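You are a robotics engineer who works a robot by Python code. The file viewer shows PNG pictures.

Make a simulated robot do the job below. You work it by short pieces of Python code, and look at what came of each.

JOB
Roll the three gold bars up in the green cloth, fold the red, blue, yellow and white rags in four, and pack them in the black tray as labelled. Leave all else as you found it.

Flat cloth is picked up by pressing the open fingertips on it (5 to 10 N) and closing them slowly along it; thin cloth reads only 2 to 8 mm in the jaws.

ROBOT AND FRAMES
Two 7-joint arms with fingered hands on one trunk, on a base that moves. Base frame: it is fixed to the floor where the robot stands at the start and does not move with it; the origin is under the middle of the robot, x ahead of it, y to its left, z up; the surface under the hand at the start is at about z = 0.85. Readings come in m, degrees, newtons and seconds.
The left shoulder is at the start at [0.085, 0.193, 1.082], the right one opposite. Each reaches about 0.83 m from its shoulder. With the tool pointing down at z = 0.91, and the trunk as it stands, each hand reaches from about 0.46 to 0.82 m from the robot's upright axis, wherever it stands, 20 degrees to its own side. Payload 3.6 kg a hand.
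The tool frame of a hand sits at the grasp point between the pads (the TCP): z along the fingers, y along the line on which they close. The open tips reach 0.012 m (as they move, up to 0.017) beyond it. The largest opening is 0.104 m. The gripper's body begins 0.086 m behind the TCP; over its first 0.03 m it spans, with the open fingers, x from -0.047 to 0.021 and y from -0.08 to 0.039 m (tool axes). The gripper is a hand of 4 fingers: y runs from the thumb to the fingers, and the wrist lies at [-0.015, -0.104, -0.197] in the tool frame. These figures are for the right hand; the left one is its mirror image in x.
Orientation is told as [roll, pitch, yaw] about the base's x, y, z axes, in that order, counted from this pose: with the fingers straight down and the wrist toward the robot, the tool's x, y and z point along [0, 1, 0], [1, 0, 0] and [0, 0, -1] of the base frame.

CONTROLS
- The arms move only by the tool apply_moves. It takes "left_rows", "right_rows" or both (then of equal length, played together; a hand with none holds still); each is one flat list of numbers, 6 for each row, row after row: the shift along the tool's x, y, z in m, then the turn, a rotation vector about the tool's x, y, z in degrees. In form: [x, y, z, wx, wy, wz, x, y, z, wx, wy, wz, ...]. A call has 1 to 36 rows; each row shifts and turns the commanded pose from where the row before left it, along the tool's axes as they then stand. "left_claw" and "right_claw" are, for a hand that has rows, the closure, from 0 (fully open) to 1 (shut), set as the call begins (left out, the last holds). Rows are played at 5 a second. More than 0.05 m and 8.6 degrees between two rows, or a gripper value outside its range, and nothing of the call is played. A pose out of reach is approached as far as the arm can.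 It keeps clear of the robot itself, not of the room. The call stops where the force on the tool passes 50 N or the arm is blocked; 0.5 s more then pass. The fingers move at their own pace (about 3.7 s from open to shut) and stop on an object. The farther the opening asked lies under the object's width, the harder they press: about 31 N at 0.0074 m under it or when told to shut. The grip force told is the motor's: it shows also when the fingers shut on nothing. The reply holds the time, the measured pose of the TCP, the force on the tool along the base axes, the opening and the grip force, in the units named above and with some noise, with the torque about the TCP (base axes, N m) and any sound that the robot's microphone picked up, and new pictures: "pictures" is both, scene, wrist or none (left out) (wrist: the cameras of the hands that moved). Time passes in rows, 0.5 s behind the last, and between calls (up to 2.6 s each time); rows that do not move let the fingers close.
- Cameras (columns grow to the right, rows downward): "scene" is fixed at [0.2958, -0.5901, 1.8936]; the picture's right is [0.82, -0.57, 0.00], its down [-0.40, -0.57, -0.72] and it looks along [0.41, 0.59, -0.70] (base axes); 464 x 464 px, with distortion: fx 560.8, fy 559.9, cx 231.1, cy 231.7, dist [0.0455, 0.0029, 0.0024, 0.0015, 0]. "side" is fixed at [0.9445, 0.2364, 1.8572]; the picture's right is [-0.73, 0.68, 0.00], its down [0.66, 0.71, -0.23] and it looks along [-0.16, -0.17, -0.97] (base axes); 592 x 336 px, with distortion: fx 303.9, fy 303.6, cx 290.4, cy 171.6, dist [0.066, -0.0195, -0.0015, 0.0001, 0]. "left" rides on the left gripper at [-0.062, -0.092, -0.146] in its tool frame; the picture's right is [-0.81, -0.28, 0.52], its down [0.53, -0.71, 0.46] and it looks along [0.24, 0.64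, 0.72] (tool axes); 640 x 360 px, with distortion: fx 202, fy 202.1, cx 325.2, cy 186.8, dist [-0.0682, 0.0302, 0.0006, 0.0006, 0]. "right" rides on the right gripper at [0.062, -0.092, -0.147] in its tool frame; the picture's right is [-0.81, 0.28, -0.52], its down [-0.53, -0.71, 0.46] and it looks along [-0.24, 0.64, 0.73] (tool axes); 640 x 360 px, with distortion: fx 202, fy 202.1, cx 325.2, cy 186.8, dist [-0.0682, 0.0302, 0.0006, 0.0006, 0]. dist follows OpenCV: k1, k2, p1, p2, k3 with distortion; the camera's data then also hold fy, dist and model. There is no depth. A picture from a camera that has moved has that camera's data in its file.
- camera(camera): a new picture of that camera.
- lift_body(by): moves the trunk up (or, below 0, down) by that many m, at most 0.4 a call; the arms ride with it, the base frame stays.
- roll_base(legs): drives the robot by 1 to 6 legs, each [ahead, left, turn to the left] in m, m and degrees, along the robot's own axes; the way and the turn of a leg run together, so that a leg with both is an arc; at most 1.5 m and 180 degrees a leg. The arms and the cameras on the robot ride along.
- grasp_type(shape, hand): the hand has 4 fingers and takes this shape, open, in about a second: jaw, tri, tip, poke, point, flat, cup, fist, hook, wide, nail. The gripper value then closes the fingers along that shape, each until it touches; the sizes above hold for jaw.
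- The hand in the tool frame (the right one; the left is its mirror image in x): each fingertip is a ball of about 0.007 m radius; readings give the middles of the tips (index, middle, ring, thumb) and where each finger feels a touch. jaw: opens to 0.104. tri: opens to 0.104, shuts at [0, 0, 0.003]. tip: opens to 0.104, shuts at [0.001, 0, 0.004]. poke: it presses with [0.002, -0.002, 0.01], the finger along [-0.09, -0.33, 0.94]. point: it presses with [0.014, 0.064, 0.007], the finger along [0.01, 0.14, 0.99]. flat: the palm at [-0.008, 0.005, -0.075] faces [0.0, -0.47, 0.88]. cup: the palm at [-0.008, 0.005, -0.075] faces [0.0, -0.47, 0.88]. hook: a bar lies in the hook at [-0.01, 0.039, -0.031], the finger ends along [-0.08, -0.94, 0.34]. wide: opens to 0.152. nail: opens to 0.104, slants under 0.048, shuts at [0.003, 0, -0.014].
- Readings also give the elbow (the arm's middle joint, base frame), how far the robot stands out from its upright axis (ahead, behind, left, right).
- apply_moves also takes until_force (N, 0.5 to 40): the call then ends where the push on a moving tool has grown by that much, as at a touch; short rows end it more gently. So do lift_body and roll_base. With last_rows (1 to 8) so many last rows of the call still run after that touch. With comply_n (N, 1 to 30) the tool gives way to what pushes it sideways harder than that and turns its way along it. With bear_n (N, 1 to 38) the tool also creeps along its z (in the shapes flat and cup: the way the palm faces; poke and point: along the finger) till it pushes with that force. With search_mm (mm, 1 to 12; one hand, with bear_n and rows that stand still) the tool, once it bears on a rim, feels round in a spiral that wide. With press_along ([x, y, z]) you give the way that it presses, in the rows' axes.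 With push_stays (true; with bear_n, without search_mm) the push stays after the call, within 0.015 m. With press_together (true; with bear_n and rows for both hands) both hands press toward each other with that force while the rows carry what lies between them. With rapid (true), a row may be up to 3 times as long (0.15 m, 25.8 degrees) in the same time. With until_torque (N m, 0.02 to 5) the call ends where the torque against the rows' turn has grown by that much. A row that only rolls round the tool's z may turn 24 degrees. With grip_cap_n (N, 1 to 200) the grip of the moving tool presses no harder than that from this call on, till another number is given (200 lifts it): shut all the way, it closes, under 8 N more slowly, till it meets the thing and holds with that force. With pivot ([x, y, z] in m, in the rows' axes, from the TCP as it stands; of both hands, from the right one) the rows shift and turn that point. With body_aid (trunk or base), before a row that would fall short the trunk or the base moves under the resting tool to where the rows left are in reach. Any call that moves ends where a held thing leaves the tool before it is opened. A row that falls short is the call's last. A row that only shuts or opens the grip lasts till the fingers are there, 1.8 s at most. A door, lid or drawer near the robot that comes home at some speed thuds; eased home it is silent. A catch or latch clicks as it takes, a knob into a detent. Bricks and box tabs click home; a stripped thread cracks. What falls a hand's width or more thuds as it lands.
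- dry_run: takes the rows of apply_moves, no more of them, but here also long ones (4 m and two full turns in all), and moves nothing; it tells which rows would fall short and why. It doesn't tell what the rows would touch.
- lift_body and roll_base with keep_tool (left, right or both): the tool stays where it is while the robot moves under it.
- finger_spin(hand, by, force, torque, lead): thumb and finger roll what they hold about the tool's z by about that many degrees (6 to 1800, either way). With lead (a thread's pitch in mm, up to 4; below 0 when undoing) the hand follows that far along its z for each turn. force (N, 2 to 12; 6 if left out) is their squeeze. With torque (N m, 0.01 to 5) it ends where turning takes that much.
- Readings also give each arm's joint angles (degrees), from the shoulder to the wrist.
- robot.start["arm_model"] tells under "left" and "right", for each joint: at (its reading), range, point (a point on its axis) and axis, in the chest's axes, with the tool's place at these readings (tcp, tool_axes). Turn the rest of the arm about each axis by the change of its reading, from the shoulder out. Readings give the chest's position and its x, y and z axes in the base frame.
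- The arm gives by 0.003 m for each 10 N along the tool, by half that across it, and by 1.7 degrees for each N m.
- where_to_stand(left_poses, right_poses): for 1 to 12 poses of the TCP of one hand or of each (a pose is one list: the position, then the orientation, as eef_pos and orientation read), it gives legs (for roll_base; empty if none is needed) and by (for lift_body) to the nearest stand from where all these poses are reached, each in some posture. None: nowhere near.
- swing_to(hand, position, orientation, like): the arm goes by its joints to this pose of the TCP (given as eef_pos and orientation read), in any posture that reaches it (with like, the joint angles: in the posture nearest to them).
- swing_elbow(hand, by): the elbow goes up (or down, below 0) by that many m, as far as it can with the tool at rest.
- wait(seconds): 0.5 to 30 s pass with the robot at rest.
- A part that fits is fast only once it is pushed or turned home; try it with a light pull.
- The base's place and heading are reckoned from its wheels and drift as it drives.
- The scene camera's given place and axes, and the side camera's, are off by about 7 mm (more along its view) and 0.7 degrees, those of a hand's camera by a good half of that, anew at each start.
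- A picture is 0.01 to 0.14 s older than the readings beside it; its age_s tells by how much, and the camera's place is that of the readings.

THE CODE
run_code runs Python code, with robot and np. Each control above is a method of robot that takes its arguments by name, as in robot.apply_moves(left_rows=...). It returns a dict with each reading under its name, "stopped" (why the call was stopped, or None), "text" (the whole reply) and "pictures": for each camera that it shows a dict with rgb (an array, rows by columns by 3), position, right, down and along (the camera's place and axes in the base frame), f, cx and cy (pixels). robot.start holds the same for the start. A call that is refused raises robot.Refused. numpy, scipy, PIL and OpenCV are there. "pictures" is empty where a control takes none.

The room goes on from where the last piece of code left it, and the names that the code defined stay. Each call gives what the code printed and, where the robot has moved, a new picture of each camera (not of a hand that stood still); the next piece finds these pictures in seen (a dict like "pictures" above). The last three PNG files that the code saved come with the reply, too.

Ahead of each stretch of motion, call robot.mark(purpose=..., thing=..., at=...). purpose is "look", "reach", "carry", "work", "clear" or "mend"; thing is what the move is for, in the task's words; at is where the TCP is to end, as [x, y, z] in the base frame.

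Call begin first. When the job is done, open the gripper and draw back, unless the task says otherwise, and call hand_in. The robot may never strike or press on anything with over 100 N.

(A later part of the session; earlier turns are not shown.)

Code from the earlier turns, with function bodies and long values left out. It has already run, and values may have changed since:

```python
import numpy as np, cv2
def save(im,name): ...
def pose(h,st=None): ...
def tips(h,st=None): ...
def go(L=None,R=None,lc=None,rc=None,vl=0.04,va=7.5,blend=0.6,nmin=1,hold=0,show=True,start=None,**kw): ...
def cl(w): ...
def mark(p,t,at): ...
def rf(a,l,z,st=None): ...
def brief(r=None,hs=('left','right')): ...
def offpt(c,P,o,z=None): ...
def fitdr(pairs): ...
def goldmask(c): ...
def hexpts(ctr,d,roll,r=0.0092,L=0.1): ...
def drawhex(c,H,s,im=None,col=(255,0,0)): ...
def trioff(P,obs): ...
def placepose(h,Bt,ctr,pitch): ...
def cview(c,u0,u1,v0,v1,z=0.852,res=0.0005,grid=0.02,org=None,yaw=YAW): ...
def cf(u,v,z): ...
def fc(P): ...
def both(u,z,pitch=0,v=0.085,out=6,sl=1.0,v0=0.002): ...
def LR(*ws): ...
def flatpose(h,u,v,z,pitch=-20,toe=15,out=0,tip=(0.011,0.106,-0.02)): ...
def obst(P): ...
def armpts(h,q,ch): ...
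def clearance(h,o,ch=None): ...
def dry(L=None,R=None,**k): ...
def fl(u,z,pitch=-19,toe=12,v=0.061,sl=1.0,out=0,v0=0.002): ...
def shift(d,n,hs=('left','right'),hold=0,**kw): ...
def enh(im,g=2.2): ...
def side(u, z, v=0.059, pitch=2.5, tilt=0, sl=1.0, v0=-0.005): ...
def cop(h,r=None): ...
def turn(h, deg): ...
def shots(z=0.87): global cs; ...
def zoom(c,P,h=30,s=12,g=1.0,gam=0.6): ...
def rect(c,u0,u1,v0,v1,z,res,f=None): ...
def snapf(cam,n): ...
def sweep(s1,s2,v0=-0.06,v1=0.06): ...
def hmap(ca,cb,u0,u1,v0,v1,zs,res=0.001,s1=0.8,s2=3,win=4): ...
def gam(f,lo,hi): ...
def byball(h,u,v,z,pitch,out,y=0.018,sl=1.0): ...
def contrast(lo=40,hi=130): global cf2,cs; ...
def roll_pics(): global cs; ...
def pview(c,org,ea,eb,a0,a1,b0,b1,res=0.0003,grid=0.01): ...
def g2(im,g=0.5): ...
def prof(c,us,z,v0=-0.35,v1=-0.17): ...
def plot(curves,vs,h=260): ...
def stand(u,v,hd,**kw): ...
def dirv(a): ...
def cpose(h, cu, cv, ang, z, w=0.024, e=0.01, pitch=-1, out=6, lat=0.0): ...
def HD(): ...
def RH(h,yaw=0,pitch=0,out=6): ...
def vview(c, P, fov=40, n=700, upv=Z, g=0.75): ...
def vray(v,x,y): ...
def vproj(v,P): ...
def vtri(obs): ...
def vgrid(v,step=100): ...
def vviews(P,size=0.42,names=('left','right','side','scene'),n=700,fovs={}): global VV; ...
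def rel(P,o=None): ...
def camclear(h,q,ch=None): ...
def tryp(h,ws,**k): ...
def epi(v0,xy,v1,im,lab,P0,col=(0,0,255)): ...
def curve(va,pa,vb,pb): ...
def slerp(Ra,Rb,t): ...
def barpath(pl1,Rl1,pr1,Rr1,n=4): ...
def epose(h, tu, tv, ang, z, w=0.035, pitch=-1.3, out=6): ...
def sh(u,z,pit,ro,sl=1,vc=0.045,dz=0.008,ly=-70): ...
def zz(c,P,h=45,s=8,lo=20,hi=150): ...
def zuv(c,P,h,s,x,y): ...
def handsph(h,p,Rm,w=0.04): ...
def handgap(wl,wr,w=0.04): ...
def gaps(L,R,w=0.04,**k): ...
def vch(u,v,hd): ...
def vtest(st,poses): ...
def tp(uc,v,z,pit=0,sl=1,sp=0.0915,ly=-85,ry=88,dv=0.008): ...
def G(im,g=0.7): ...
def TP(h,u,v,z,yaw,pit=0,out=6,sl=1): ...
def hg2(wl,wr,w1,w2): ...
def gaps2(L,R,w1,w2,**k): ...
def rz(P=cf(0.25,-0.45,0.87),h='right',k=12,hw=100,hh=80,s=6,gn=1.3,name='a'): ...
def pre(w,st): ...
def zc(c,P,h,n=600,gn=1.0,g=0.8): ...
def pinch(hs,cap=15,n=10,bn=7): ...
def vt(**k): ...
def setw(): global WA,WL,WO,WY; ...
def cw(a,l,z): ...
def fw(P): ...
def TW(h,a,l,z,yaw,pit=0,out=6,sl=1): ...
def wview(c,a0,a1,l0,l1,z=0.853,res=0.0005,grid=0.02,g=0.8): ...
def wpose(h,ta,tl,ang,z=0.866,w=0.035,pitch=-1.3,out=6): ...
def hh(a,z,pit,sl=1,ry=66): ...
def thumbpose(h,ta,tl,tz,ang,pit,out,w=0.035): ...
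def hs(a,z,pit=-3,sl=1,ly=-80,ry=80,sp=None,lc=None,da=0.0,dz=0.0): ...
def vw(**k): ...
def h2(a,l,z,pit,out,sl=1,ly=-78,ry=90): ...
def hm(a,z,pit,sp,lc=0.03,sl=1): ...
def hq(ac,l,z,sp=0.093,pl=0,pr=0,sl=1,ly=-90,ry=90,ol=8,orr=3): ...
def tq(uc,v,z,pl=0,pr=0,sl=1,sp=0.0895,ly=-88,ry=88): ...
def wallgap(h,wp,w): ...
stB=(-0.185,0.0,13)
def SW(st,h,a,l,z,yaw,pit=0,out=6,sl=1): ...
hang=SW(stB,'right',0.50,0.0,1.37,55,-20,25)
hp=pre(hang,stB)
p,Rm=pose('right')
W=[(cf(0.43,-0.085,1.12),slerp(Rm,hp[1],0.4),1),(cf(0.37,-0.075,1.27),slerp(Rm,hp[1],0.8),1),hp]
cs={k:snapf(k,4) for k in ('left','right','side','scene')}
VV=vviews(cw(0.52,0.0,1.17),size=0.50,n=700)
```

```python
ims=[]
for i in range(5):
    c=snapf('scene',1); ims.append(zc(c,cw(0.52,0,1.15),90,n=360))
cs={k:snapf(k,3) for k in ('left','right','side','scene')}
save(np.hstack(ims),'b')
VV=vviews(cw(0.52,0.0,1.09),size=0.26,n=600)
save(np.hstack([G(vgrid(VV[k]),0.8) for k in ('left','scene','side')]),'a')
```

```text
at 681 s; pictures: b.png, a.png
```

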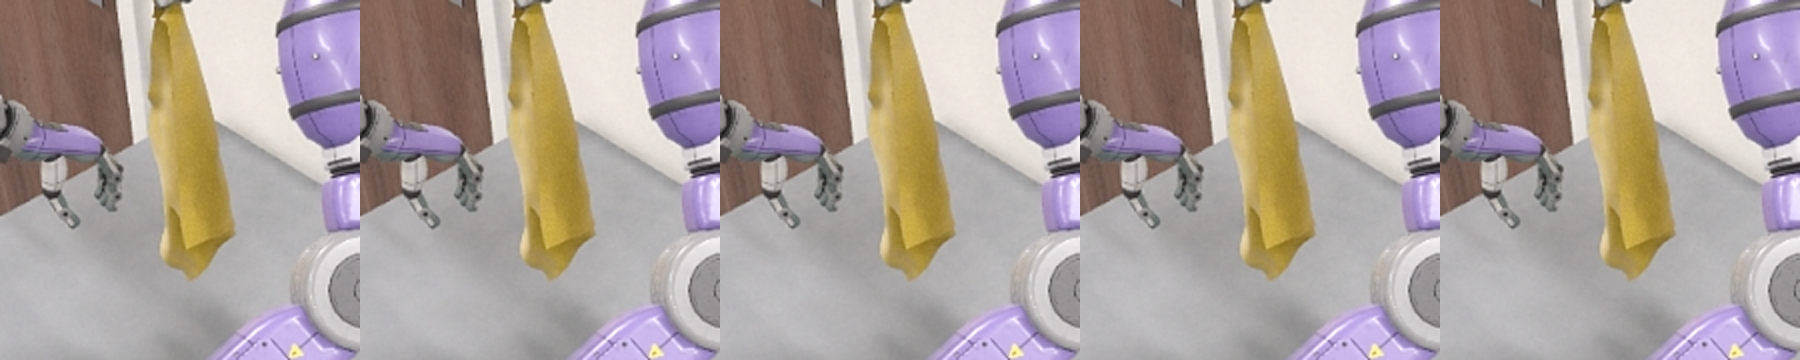

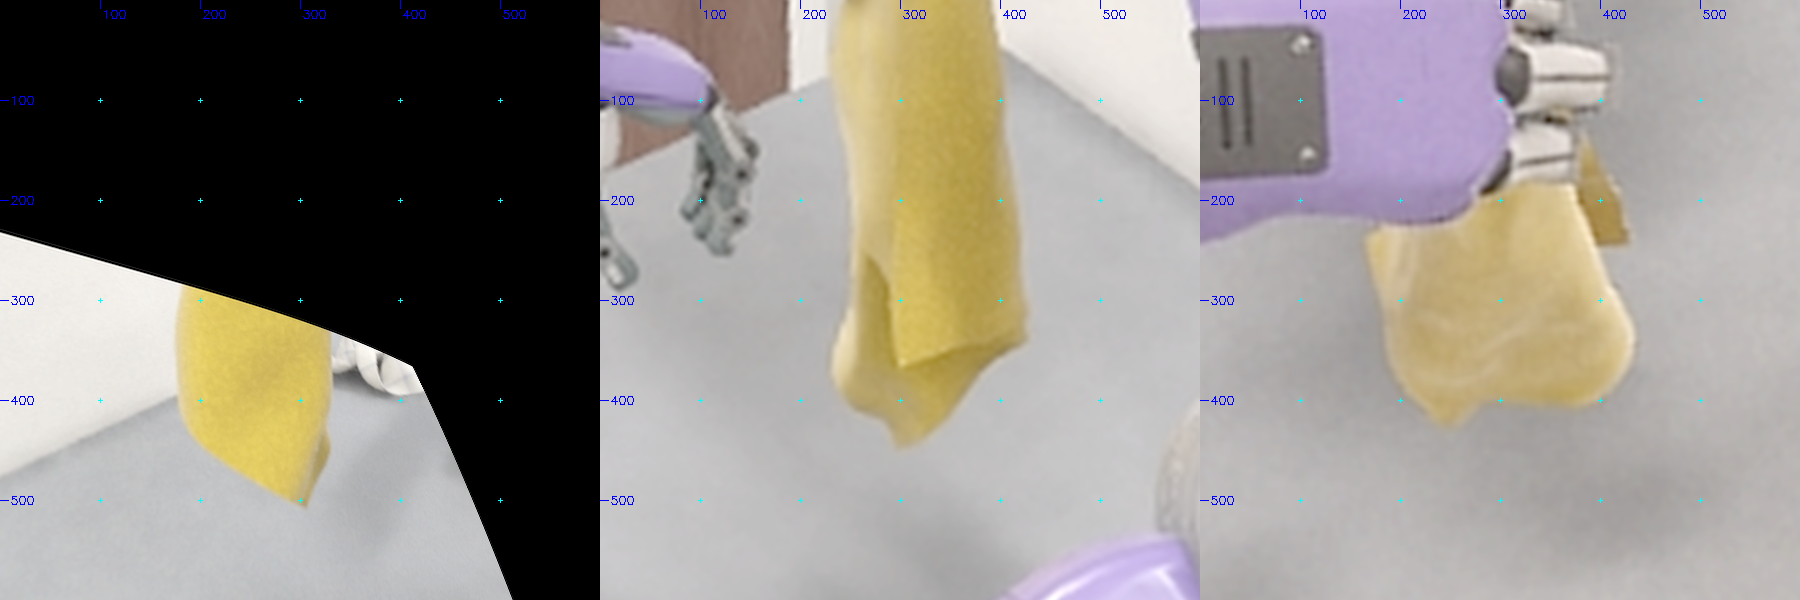

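```python
print('tip scene/side',vw(scene=(303,447),side=(250,428)))
print('tip scene/left',vw(scene=(303,447),left=(305,505)))
print('corner scene/left',vw(scene=(303,367),left=(305,505)))
print('corner scene/left2',vw(scene=(303,367),left=(330,452)))
print('side-left',vw(side=(430,243),left=(305,505)), vw(side=(430,243),left=(330,452)), vw(side=(250,428),left=(305,505)))
print('scene right',vw(scene=(427,335),side=(167,238)), vw(scene=(303,367),side=(167,238)))
print('left lobe',vw(scene=(235,385),side=(420,370)),vw(left=(190,440),side=(420,370)), vw(left=(305,505),scene=(240,400)))
for k in cs: print(k,fw(cs[k]['position']))
```

```text
tip scene/side (array([ 0.531, -0.021,  1.001]), [0.0221, 0.0221])
tip scene/left (array([0.52 , 0.004, 0.994]), [0.0062, 0.0062])
corner scene/left (array([0.524, 0.018, 1.017]), [0.0203, 0.0203])
corner scene/left2 (array([0.515, 0.006, 1.034]), [0.016, 0.016])
side-left (array([0.502, 0.068, 1.038]), [0.0124, 0.0124]) (array([0.501, 0.063, 1.055]), [0.0175, 0.0175]) (array([ 0.534, -0.037,  0.955]), [0.0007, 0.0007])
scene right (array([ 0.492, -0.062,  1.132]), [0.0235, 0.0235]) (array([ 0.473, -0.04 ,  1.106]), [0.001, 0.001])
left lobe (array([0.551, 0.055, 0.985]), [0.0082, 0.0082]) (array([0.559, 0.037, 1.032]), [0.0039, 0.0039]) (array([0.509, 0.03 , 1.016]), [0.0056, 0.0056])
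left [0.4373 0.1875 1.1466]
right [ 0.4243 -0.1158  1.4829]
side [ 0.6977 -0.0981  1.8506]
scene [-0.2177 -0.612   1.8956]
at 681 s; pictures: none, as the robot has not moved
```

```python
print(vw(scene=(427,335),side=(250,428)))
print(vw(scene=(235,385),left=(305,505)), vw(scene=(240,405),left=(305,505)),vw(scene=(303,447),left=(260,485)),vw(scene=(270,258),side=(430,243)))
cs={k:snapf(k,10) for k in ('left','right','side','scene')}
save(np.hstack([zc(cs['scene'],cw(0.52,0,1.12),60,n=900,g=1.0),zc(cs['side'],cw(0.52,0,1.12),45,n=900,g=1.3)]),'a')
save(zc(cs['left'],cw(0.52,0,1.06),90,n=900,g=1.2),'b')
```

```text
(array([ 0.555, -0.044,  1.071]), [0.0007, 0.0007])
(array([0.508, 0.034, 1.021]), [0.0075, 0.0075]) (array([0.508, 0.029, 1.015]), [0.0047, 0.0047]) (array([0.535, 0.007, 0.994]), [0.0046, 0.0046]) (array([0.533, 0.048, 1.088]), [0.0163, 0.0163])
at 681 s; pictures: a.png, b.png
```

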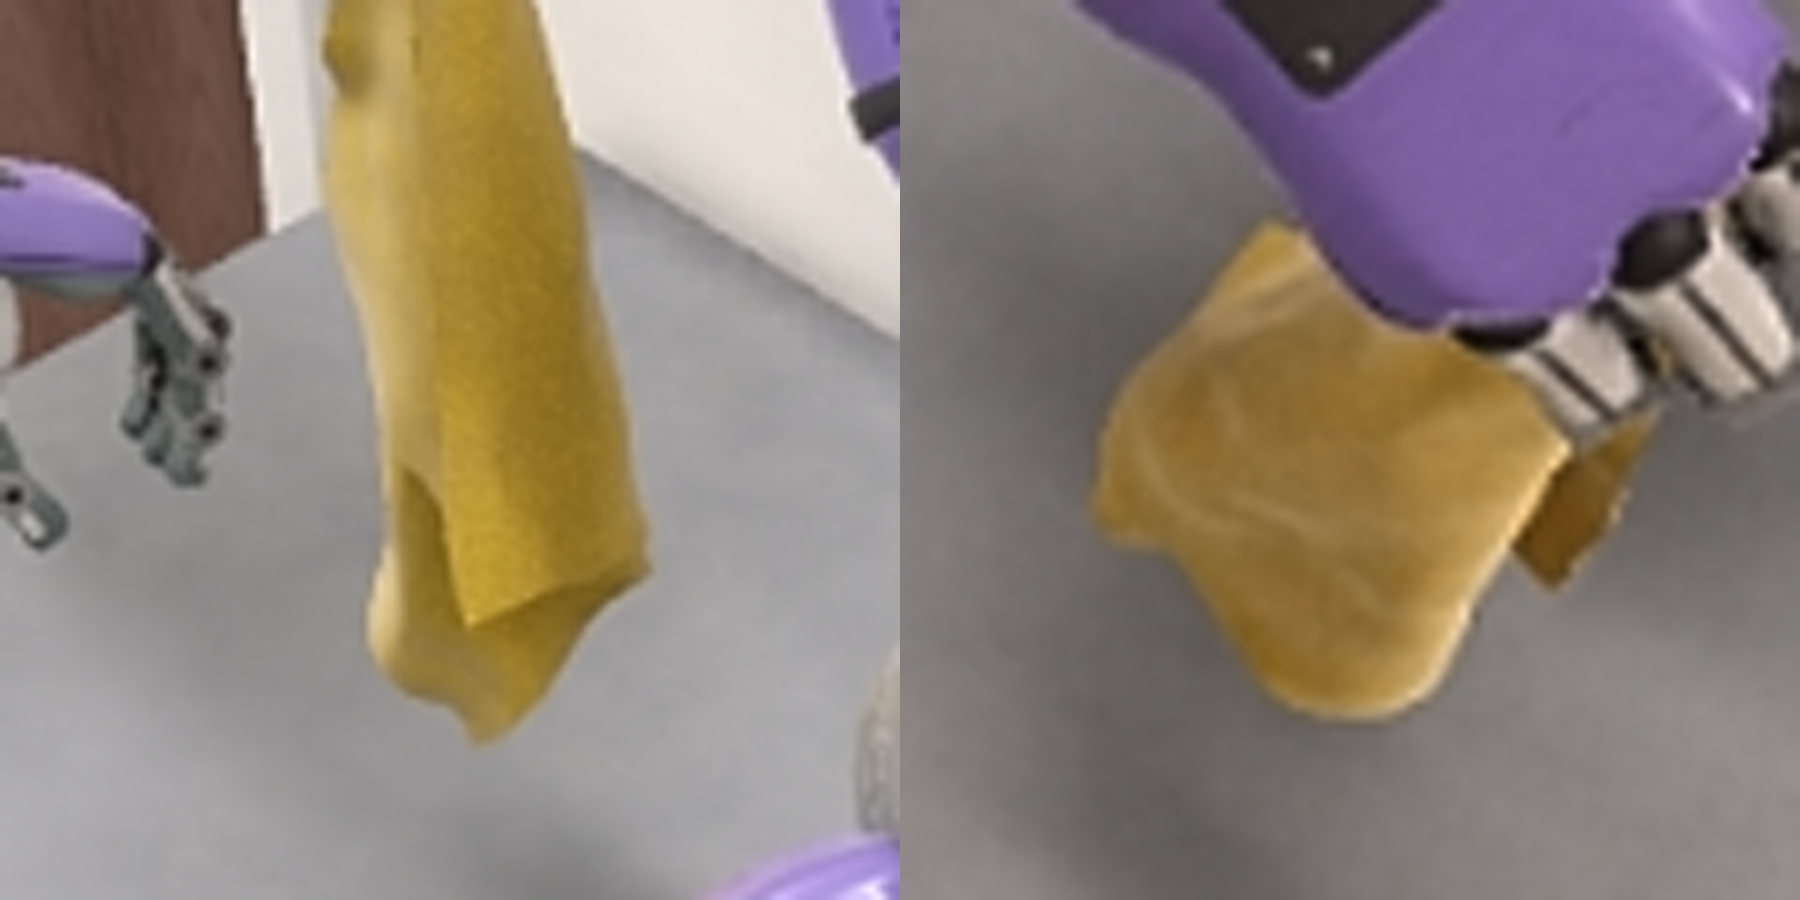

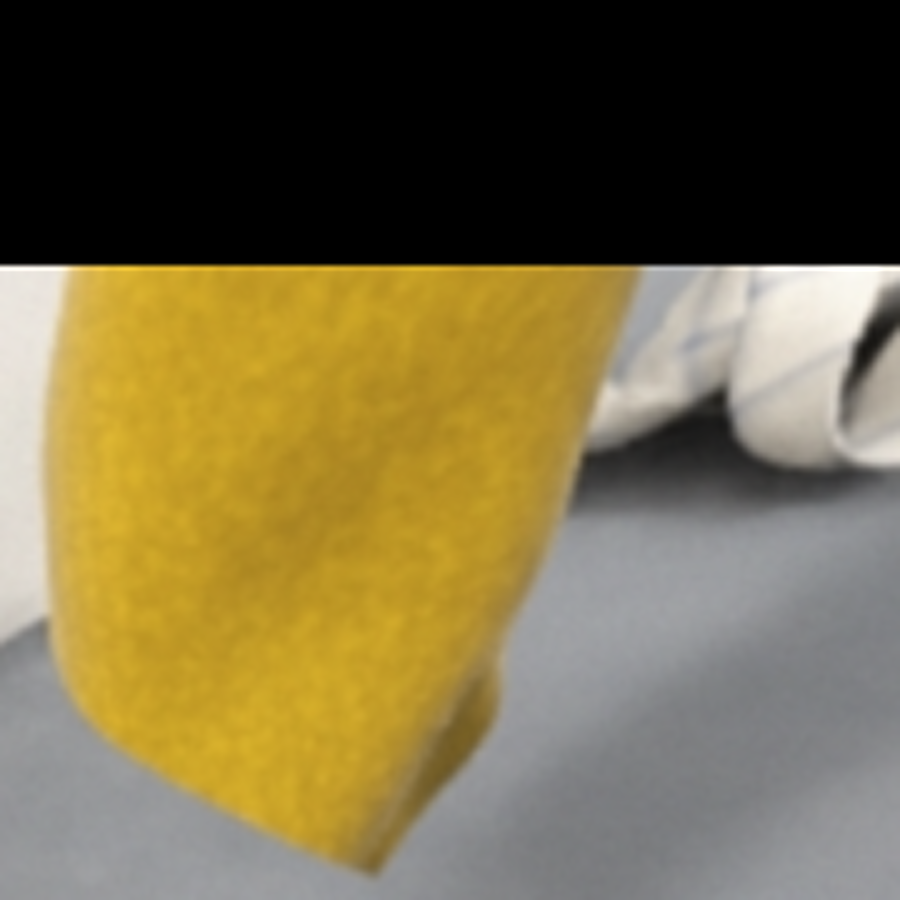

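```python
w=TW('left',0.52,0.135,1.07,12,0,76)
p,Rm=pose('left')
W=[(cw(0.54,0.17,1.04),slerp(Rm,w[1],0.5),1),w]
if dry(L=W):
    mark('reach','yellow rag corner',w[0])
    go(L=W,vl=0.04,va=8)
    cs={k:snapf(k,6) for k in ('left','right','side','scene')}
    save(cv2.resize(G(cs['left']['rgb'],1.0),None,fx=2.5,fy=2.5,interpolation=cv2.INTER_CUBIC),'b')
    VV=vviews(cw(0.52,0.0,1.09),size=0.26,n=600)
    save(np.hstack([G(vgrid(VV[k]),1.2) for k in ('left','scene','side')]),'a')
```

```text
13 rows: every row is in reach
   left low elbow [0.224 0.542 1.007] end q [ 46.  59. -13. 126.  68. -33.  81.] err 0.0003 clear (np.float64(0.126), 'fore', 'table', 12)
t 684.0 stopped: None
  left [0.6884 0.3859 1.0701] [-76.3   0.1  34.8] F [0.1, 0.6, -0.7] w 0.0361 g 0.0 elb [0.224, 0.54, 1.004]
at 684 s; pictures: scene, left, side, b.png, a.png
```

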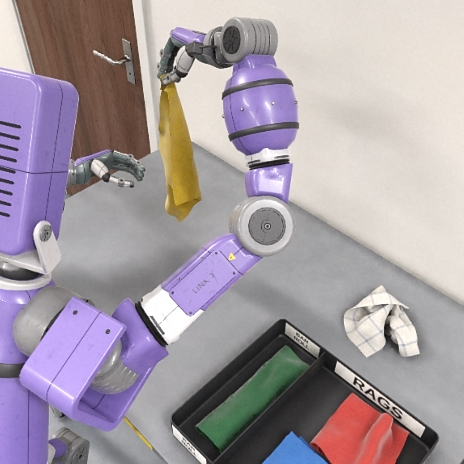

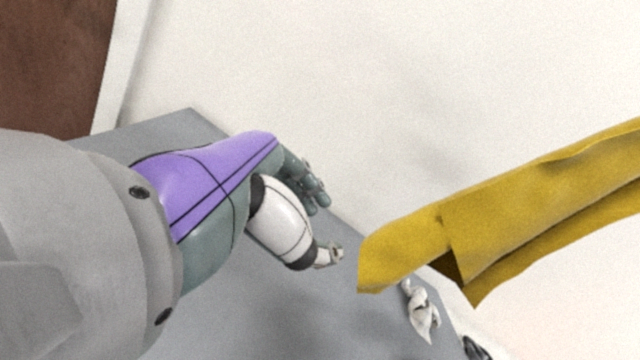

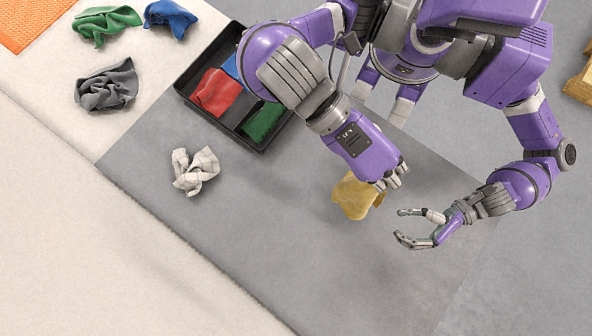

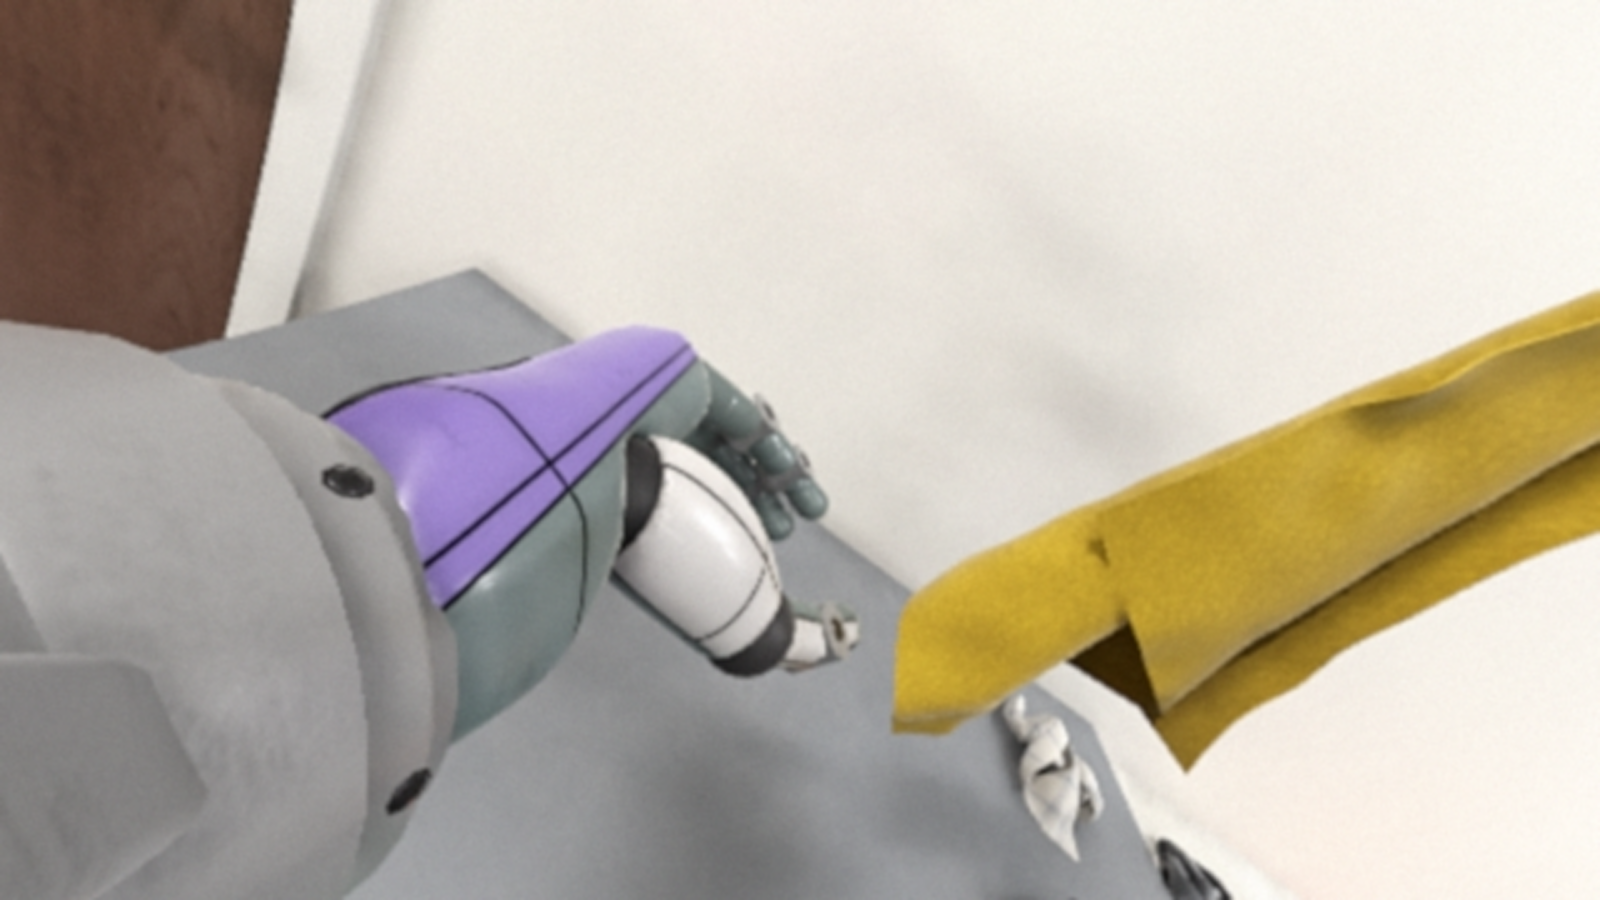

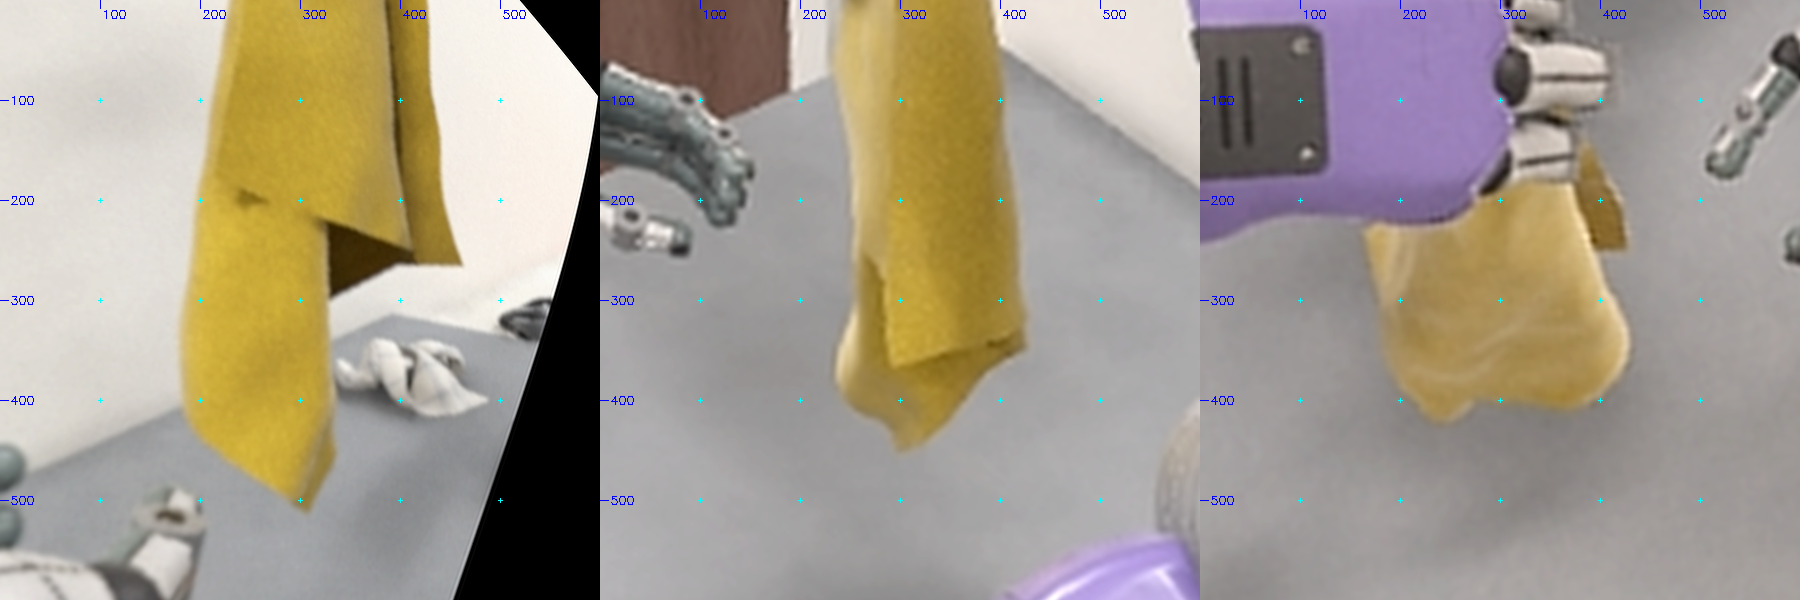

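```python
print('B',vw(left=(213,175),side=(428,247)))
print('A',vw(left=(462,265),scene=(303,367)), vw(left=(462,265),scene=(303,367),side=(165,230)))
print('tip',vw(left=(308,515),scene=(303,450)),vw(left=(335,460),scene=(303,450)))
print('fold',vw(left=(412,250),scene=(270,258)),vw(left=(412,250),scene=(255,262)))
print(fw(cs['left']['position']), fw(tips('right')[0]),fw(tips('right')[3]))
VV=vviews(cw(0.50,0.02,1.22),size=0.34,n=900)
save(np.hstack([G(vgrid(VV[k]),1.3) for k in ('left','scene')]),'a')
```

```text
B (array([0.536, 0.047, 1.146]), [0.0036, 0.0036])
A (array([ 0.465, -0.044,  1.106]), [0.0058, 0.0058]) (array([ 0.467, -0.04 ,  1.106]), [0.0069, 0.0056, 0.0032])
tip (array([0.52 , 0.003, 0.992]), [0.0071, 0.0071]) (array([ 0.508, -0.01 ,  1.013]), [0.0024, 0.0024])
fold (array([ 0.483, -0.007,  1.124]), [0.0136, 0.0136]) (array([ 0.48 , -0.002,  1.124]), [0.0116, 0.0116])
[0.4029 0.2394 1.1643] [0.505  0.0158 1.3717] [0.5002 0.0009 1.3672]
at 684 s; pictures: a.png
```

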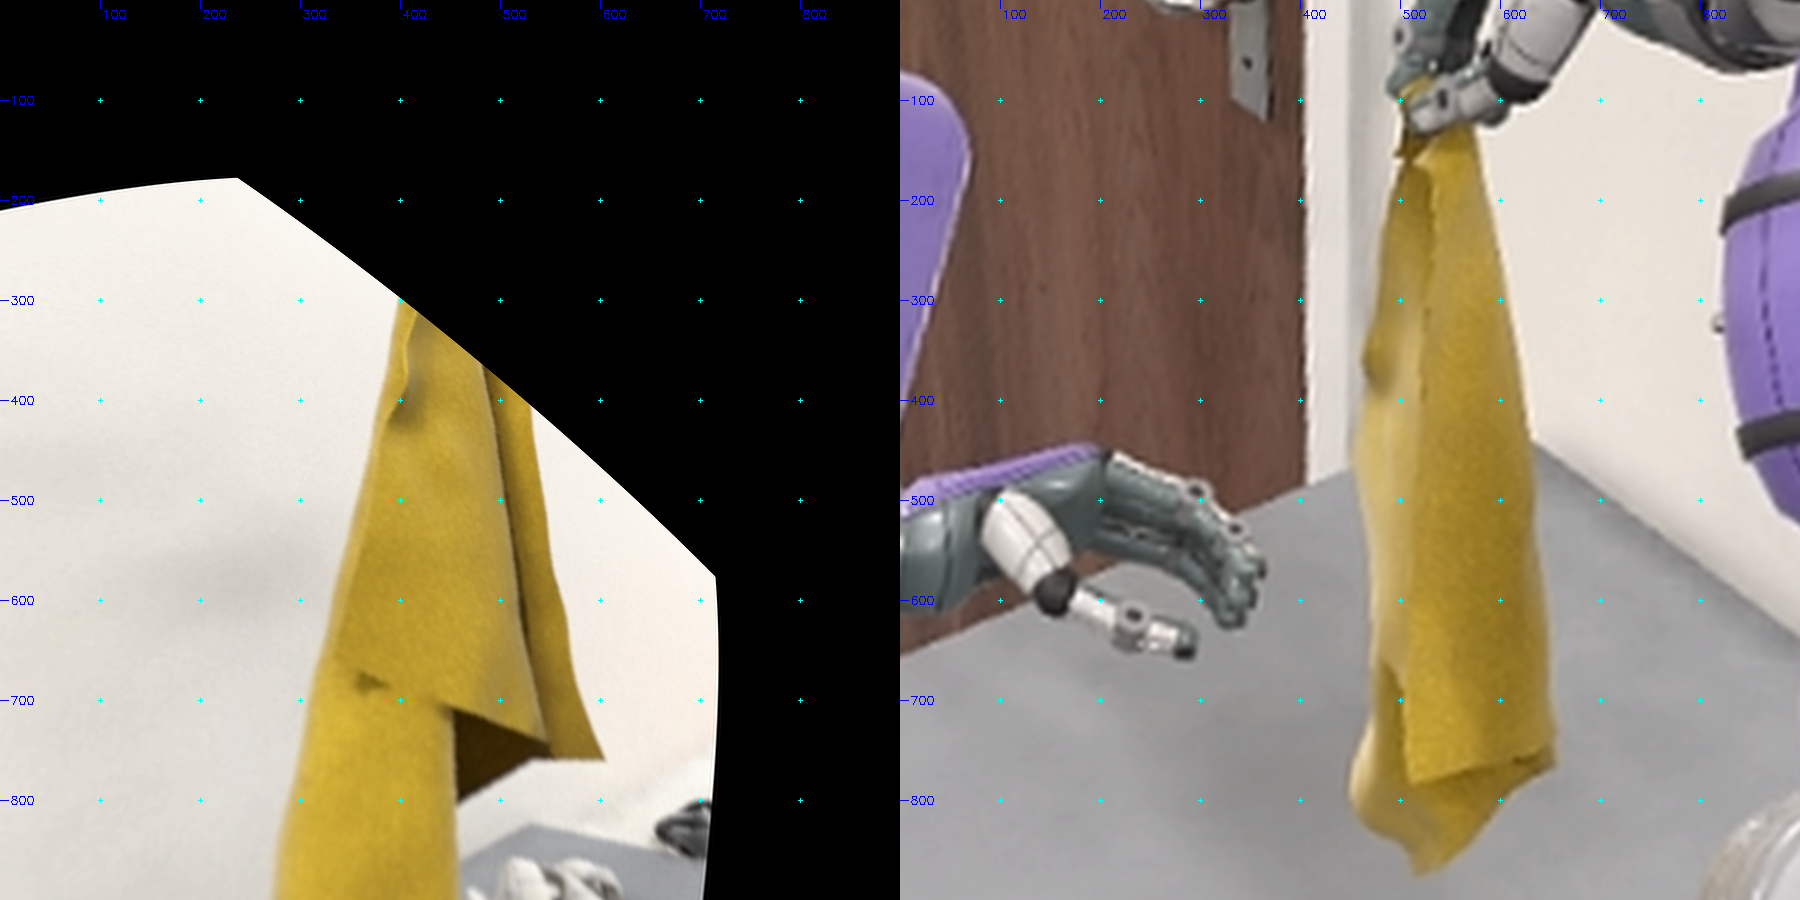

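```python
def rot2(v,d): c,s=np.cos(np.radians(d)),np.sin(np.radians(d)); return np.array([c*v[0]-s*v[1],s*v[0]+c*v[1]])
for (ra,rl,rz_,D,psi) in ((0.58,0.03,1.36,-50,35),(0.60,0.05,1.35,-50,38),(0.57,0.03,1.37,-58,28)):
    wr=TW('right',ra,rl,rz_,55+D,-20,25)
    off=rot2(np.array([0.467+0.02-0.503,-0.041-0.003]),D)
    wl=TW('left',ra+off[0],rl+off[1],rz_-0.252,psi,0,84)
    wl0=(wl[0]-wl[1][:,2]*0.07,wl[1],1)
    print(ra,rl,rz_,D,psi,fw(wl[0]))
    dry(R=[wr]); dry(L=[wl0,wl])
    print(vtest(stB,{'right':[wr]}))
```

```text
0.58 0.03 1.36 -50 35 [0.536 0.014 1.108]
10 rows: every row is in reach
   right low elbow [ 0.693 -0.088  1.281] end q [153.  25. -76.  80.  83. -70.  63.] err 0.0 clear (np.float64(0.274), 'upper', 'tray', 0)
8 rows: left hand would fall short: row 5 (row 5: joint 4 at its end (1 is at the shoulder); short by 0.017 m and 3.0 degrees; another posture of the arm reaches the last pose; with body_aid the robot looks for a place from which the rows are in reach)
   left low elbow [0.366 0.428 0.912] end q [ 57.  22. -33. 137.  -2. -69. 120.] err 0.0113 clear (np.float64(0.005), 'elbow', 'table', 6)
{'right': ('err 0.000/0', 'cam', np.float64(0.109), (np.float64(0.307), 'upper', 'tray', 0), array([153.,  25., -77.,  81.,  83., -69.,  63.]))}
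0.6 0.05 1.35 -50 38 [0.556 0.034 1.098]
10 rows: every row is in reach
   right low elbow [ 0.693 -0.088  1.281] end q [151.  21. -78.  76.  81. -67.  63.] err 0.0 clear (np.float64(0.274), 'upper', 'tray', 0)
9 rows: every row is in reach
   left low elbow [0.346 0.41  0.894] end q [ 53.  18. -27. 134.  -2. -65. 113.] err 0.0028 clear (np.float64(-0.013), 'elbow', 'table', 7)
{'right': ('err 0.000/0', 'cam', np.float64(0.109), (np.float64(0.305), 'upper', 'tray', 0), array([152.,  21., -78.,  77.,  82., -67.,  63.]))}
0.57 0.03 1.37 -58 28 [0.5242 0.0203 1.118 ]
11 rows: every row is in reach
   right low elbow [ 0.693 -0.088  1.281] end q [157.  23. -79.  82.  79. -75.  73.] err 0.0 clear (np.float64(0.274), 'upper', 'tray', 0)
8 rows: every row is in reach
   left low elbow [0.353 0.444 0.918] end q [ 57.  26. -27. 138.  11. -64. 115.] err 0.0041 clear (np.float64(0.011), 'elbow', 'table', 7)
{'right': ('err 0.000/0', 'cam', np.float64(0.112), (np.float64(0.318), 'upper', 'tray', 0), array([157.,  24., -79.,  83.,  80., -75.,  73.]))}
at 684 s; pictures: scene, side
```

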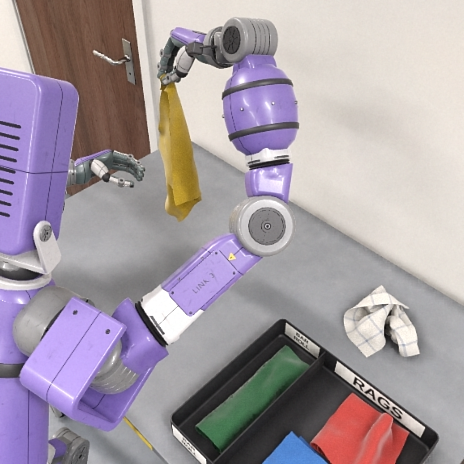

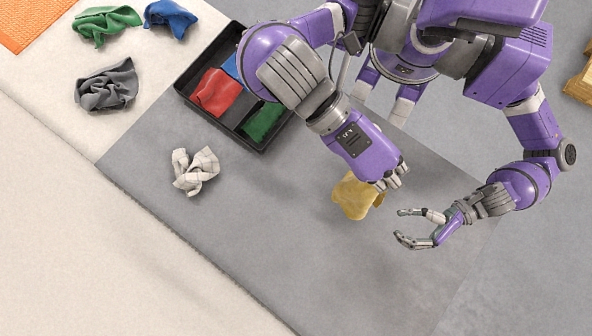

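```python
for (ra,rl,rz_,D,psi,out) in ((0.61,0.05,1.39,-62,20,78),(0.62,0.06,1.38,-60,24,74),(0.60,0.08,1.39,-65,18,80)):
    wr=TW('right',ra,rl,rz_,55+D,-20,25)
    off=rot2(np.array([0.467+0.02-0.503,-0.041-0.003]),D)
    wl=TW('left',ra+off[0],rl+off[1],rz_-0.252,psi,0,out)
    wl0=(wl[0]-wl[1][:,2]*0.07,wl[1],1)
    print(ra,rl,rz_,D,psi,fw(wl[0]))
    dry(R=[wr]); dry(L=[wl0,wl])
```

```text
0.61 0.05 1.39 -62 20 [0.5636 0.0435 1.138 ]
12 rows: every row is in reach
   right low elbow [ 0.693 -0.088  1.282] end q [158.  13. -81.  65.  79. -74.  69.] err 0.0 clear (np.float64(0.274), 'upper', 'tray', 0)
7 rows: every row is in reach
   left low elbow [0.364 0.499 0.975] end q [ 69.  35. -25. 127.  36. -58. 106.] err 0.0001 clear (np.float64(0.068), 'elbow', 'table', 6)
0.62 0.06 1.38 -60 24 [0.5739 0.0519 1.128 ]
11 rows: every row is in reach
   right low elbow [ 0.693 -0.088  1.282] end q [157.  12. -81.  63.  79. -72.  67.] err 0.0 clear (np.float64(0.274), 'upper', 'tray', 0)
7 rows: every row is in reach
   left low elbow [0.37 0.5  0.98] end q [ 70.  35. -27. 126.  33. -63. 107.] err 0.0002 clear (np.float64(0.073), 'elbow', 'table', 6)
0.6 0.08 1.39 -65 18 [0.5534 0.0759 1.138 ]
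12 rows: every row is in reach
   right low elbow [ 0.693 -0.088  1.282] end q [160.   8. -83.  63.  77. -76.  74.] err 0.0 clear (np.float64(0.274), 'upper', 'tray', 0)
7 rows: every row is in reach
   left low elbow [0.326 0.516 0.979] end q [ 64.  42. -20. 127.  45. -51. 102.] err 0.0 clear (np.float64(0.074), 'elbow', 'table', 6)
at 684 s; pictures: scene, side
```

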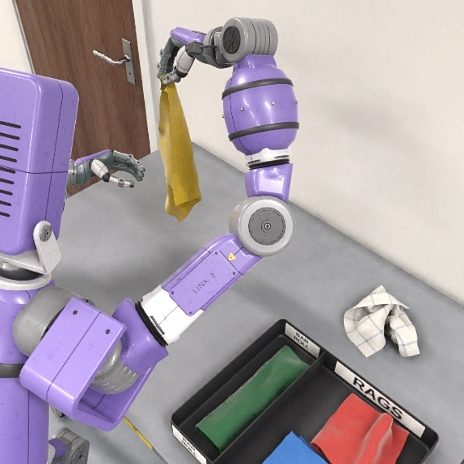

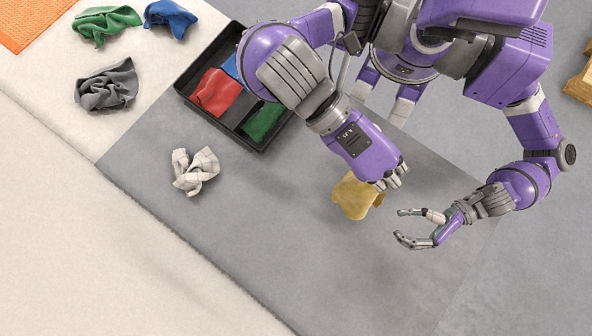

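```python
wr=TW('right',0.61,0.045,1.39,-7,-20,25)
wl=TW('left',0.5636,0.0385,1.138,20,0,78); wl0=(wl[0]-wl[1][:,2]*0.085,wl[1],1)
mark('reach','yellow rag corner',wl0[0])
go(L=[wl0],R=[wr],vl=0.02,va=4,lc=cl(0.03))
for i in range(4): snapf('side',3)
```

```text
t 688.2 stopped: None
  left [0.7103 0.3739 1.1552] [-77.4  -0.1  42.8] F [0.0, 0.2, -0.3] w 0.0304 g 0.1 elb [0.295, 0.538, 1.001]
  right [0.8062 0.3376 1.39  ] [ 25. -20.  16.] F [-0.6, 0.1, 0.0] w 0.0041 g 14.7 elb [0.646, -0.034, 1.352]
at 690 s; pictures: scene, right, left, side
```

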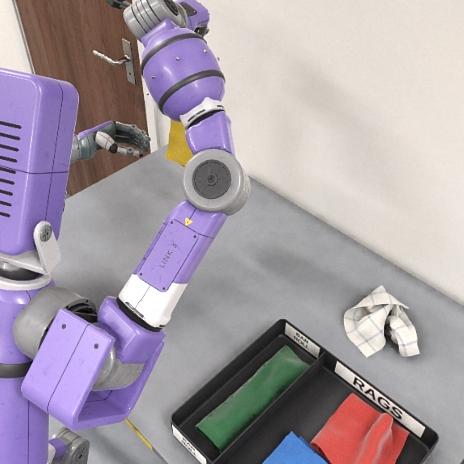

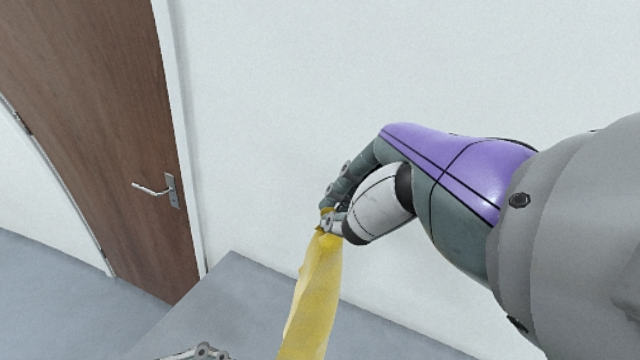

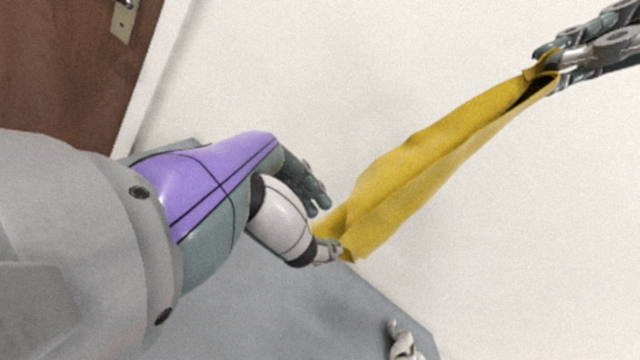

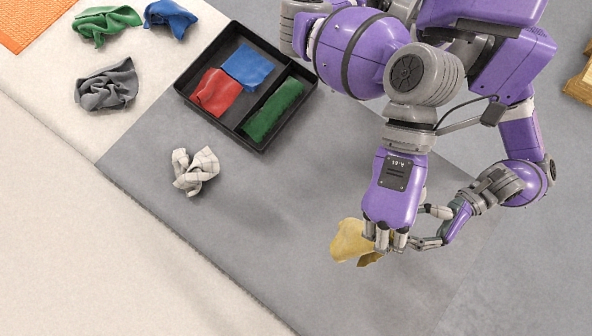

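```python
for i in range(6): snapf('side',3)
cs={k:snapf(k,5) for k in ('left','right','side','scene')}
VV=vviews(cw(0.585,0.05,1.14),size=0.24,n=600)
save(np.hstack([G(vgrid(VV[k]),1.2) for k in ('left','scene','side')]),'a')
save(cv2.resize(G(cs['right']['rgb'],0.9),None,fx=2,fy=2,interpolation=cv2.INTER_CUBIC),'b')
```

```text
at 690 s; pictures: a.png, b.png
```

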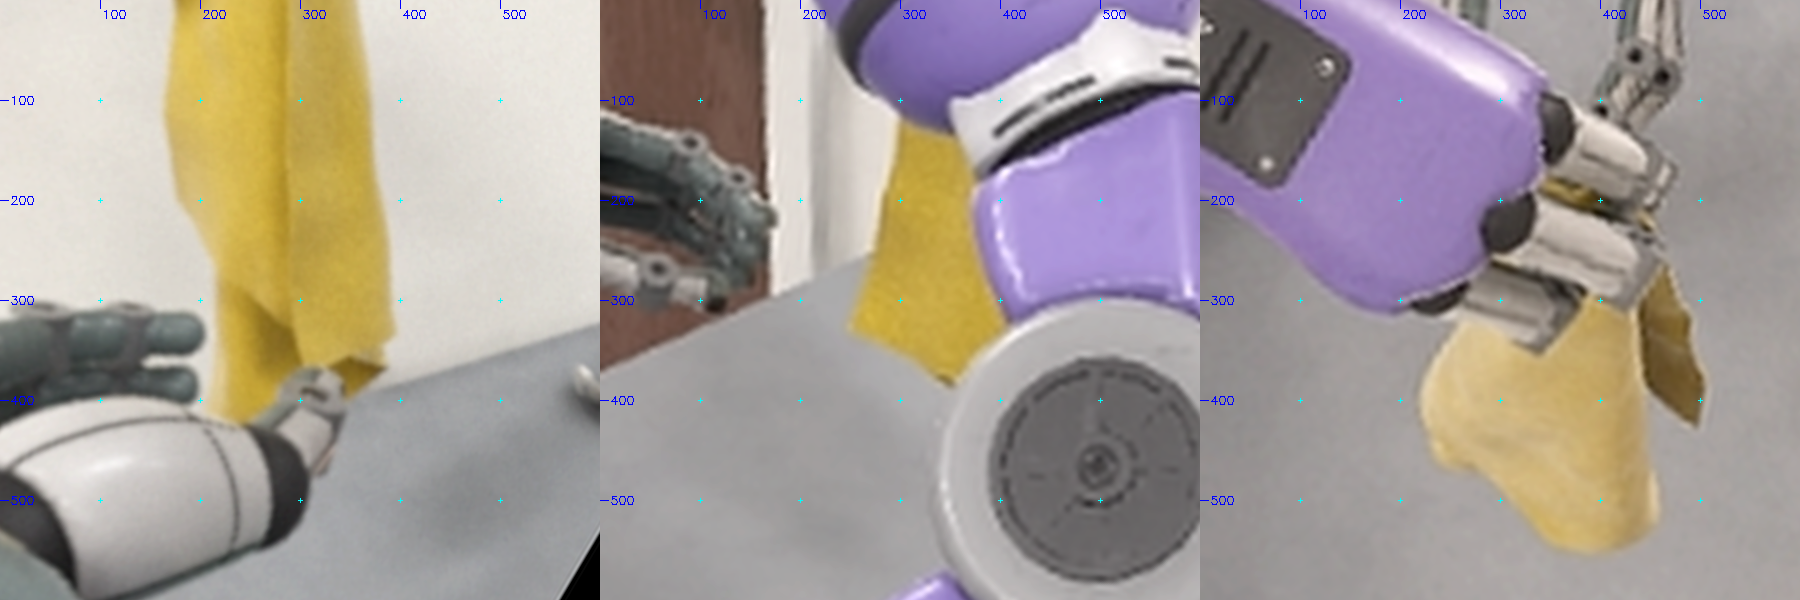

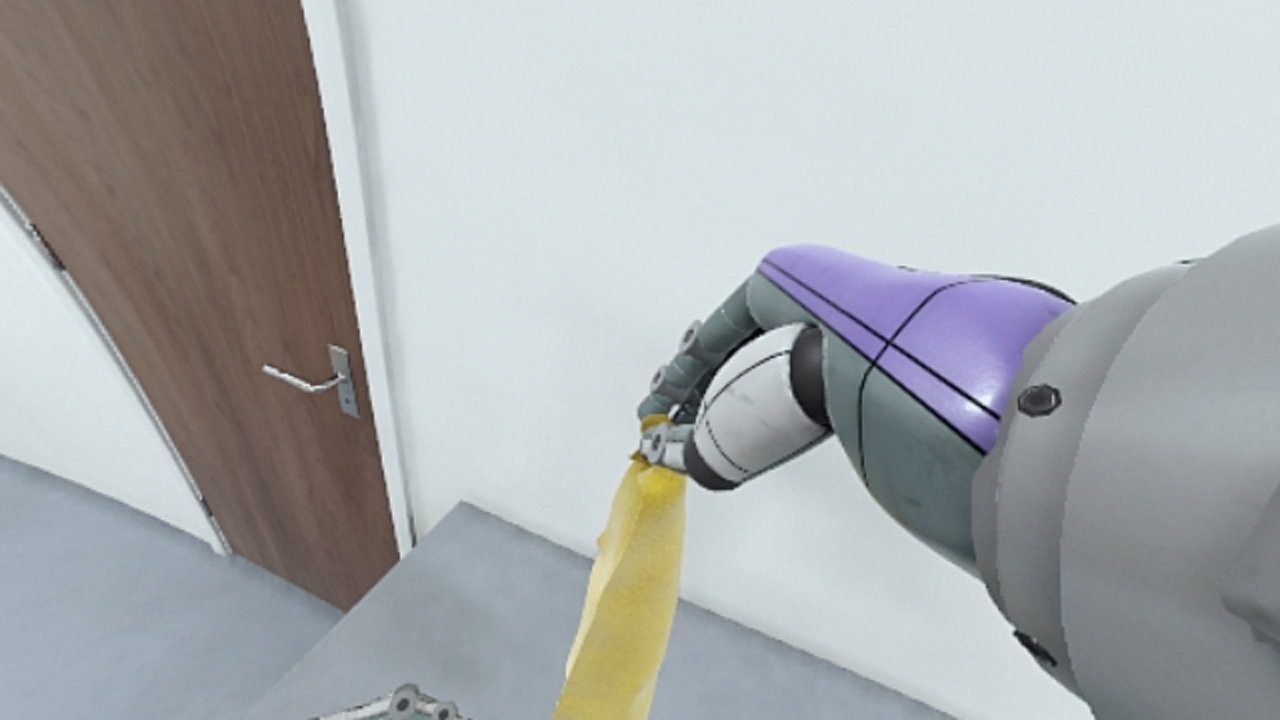

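```python
print(vw(left=(298,372),scene=(247,328)))
print(vw(left=(395,332),scene=(350,385)))
print('hem',vw(left=(290,150),scene=(297,125)))
print('tips',[fw(t).round(3) for t in tips('left')], fw(cs['left']['position']))
# scene-camera check against the left fingertips
for k in ('scene','left'):
    v=VV[k]
    for t in tips('left'):
        d=t-v['o']; print(k,(v['n']/2+v['f']*np.array([d@v['r'],d@v['d']])/(d@v['a'])).round(),end=' ')
    print()
cs={k:snapf(k,12) for k in ('left','right','side','scene')}
VV=vviews(cw(0.56,0.06,1.15),size=0.15,n=800)
save(np.hstack([G(vgrid(VV[k]),1.5) for k in ('left','scene')]),'a')
```

```text
(array([0.57 , 0.066, 1.123]), [0.0033, 0.0033])
(array([0.569, 0.012, 1.122]), [0.0027, 0.0027])
hem (array([0.59 , 0.056, 1.207]), [0.0089, 0.0089])
tips [array([0.557, 0.118, 1.16 ]), array([0.557, 0.121, 1.143]), array([0.555, 0.128, 1.129]), array([0.515, 0.105, 1.155])] [0.4041 0.2047 1.2465]
scene [125. 227.] scene [120. 259.] scene [105. 284.] scene [ 78. 298.] 
left [186. 328.] left [182. 381.] left [169. 432.] left [314. 386.]
at 690 s; pictures: a.png
```

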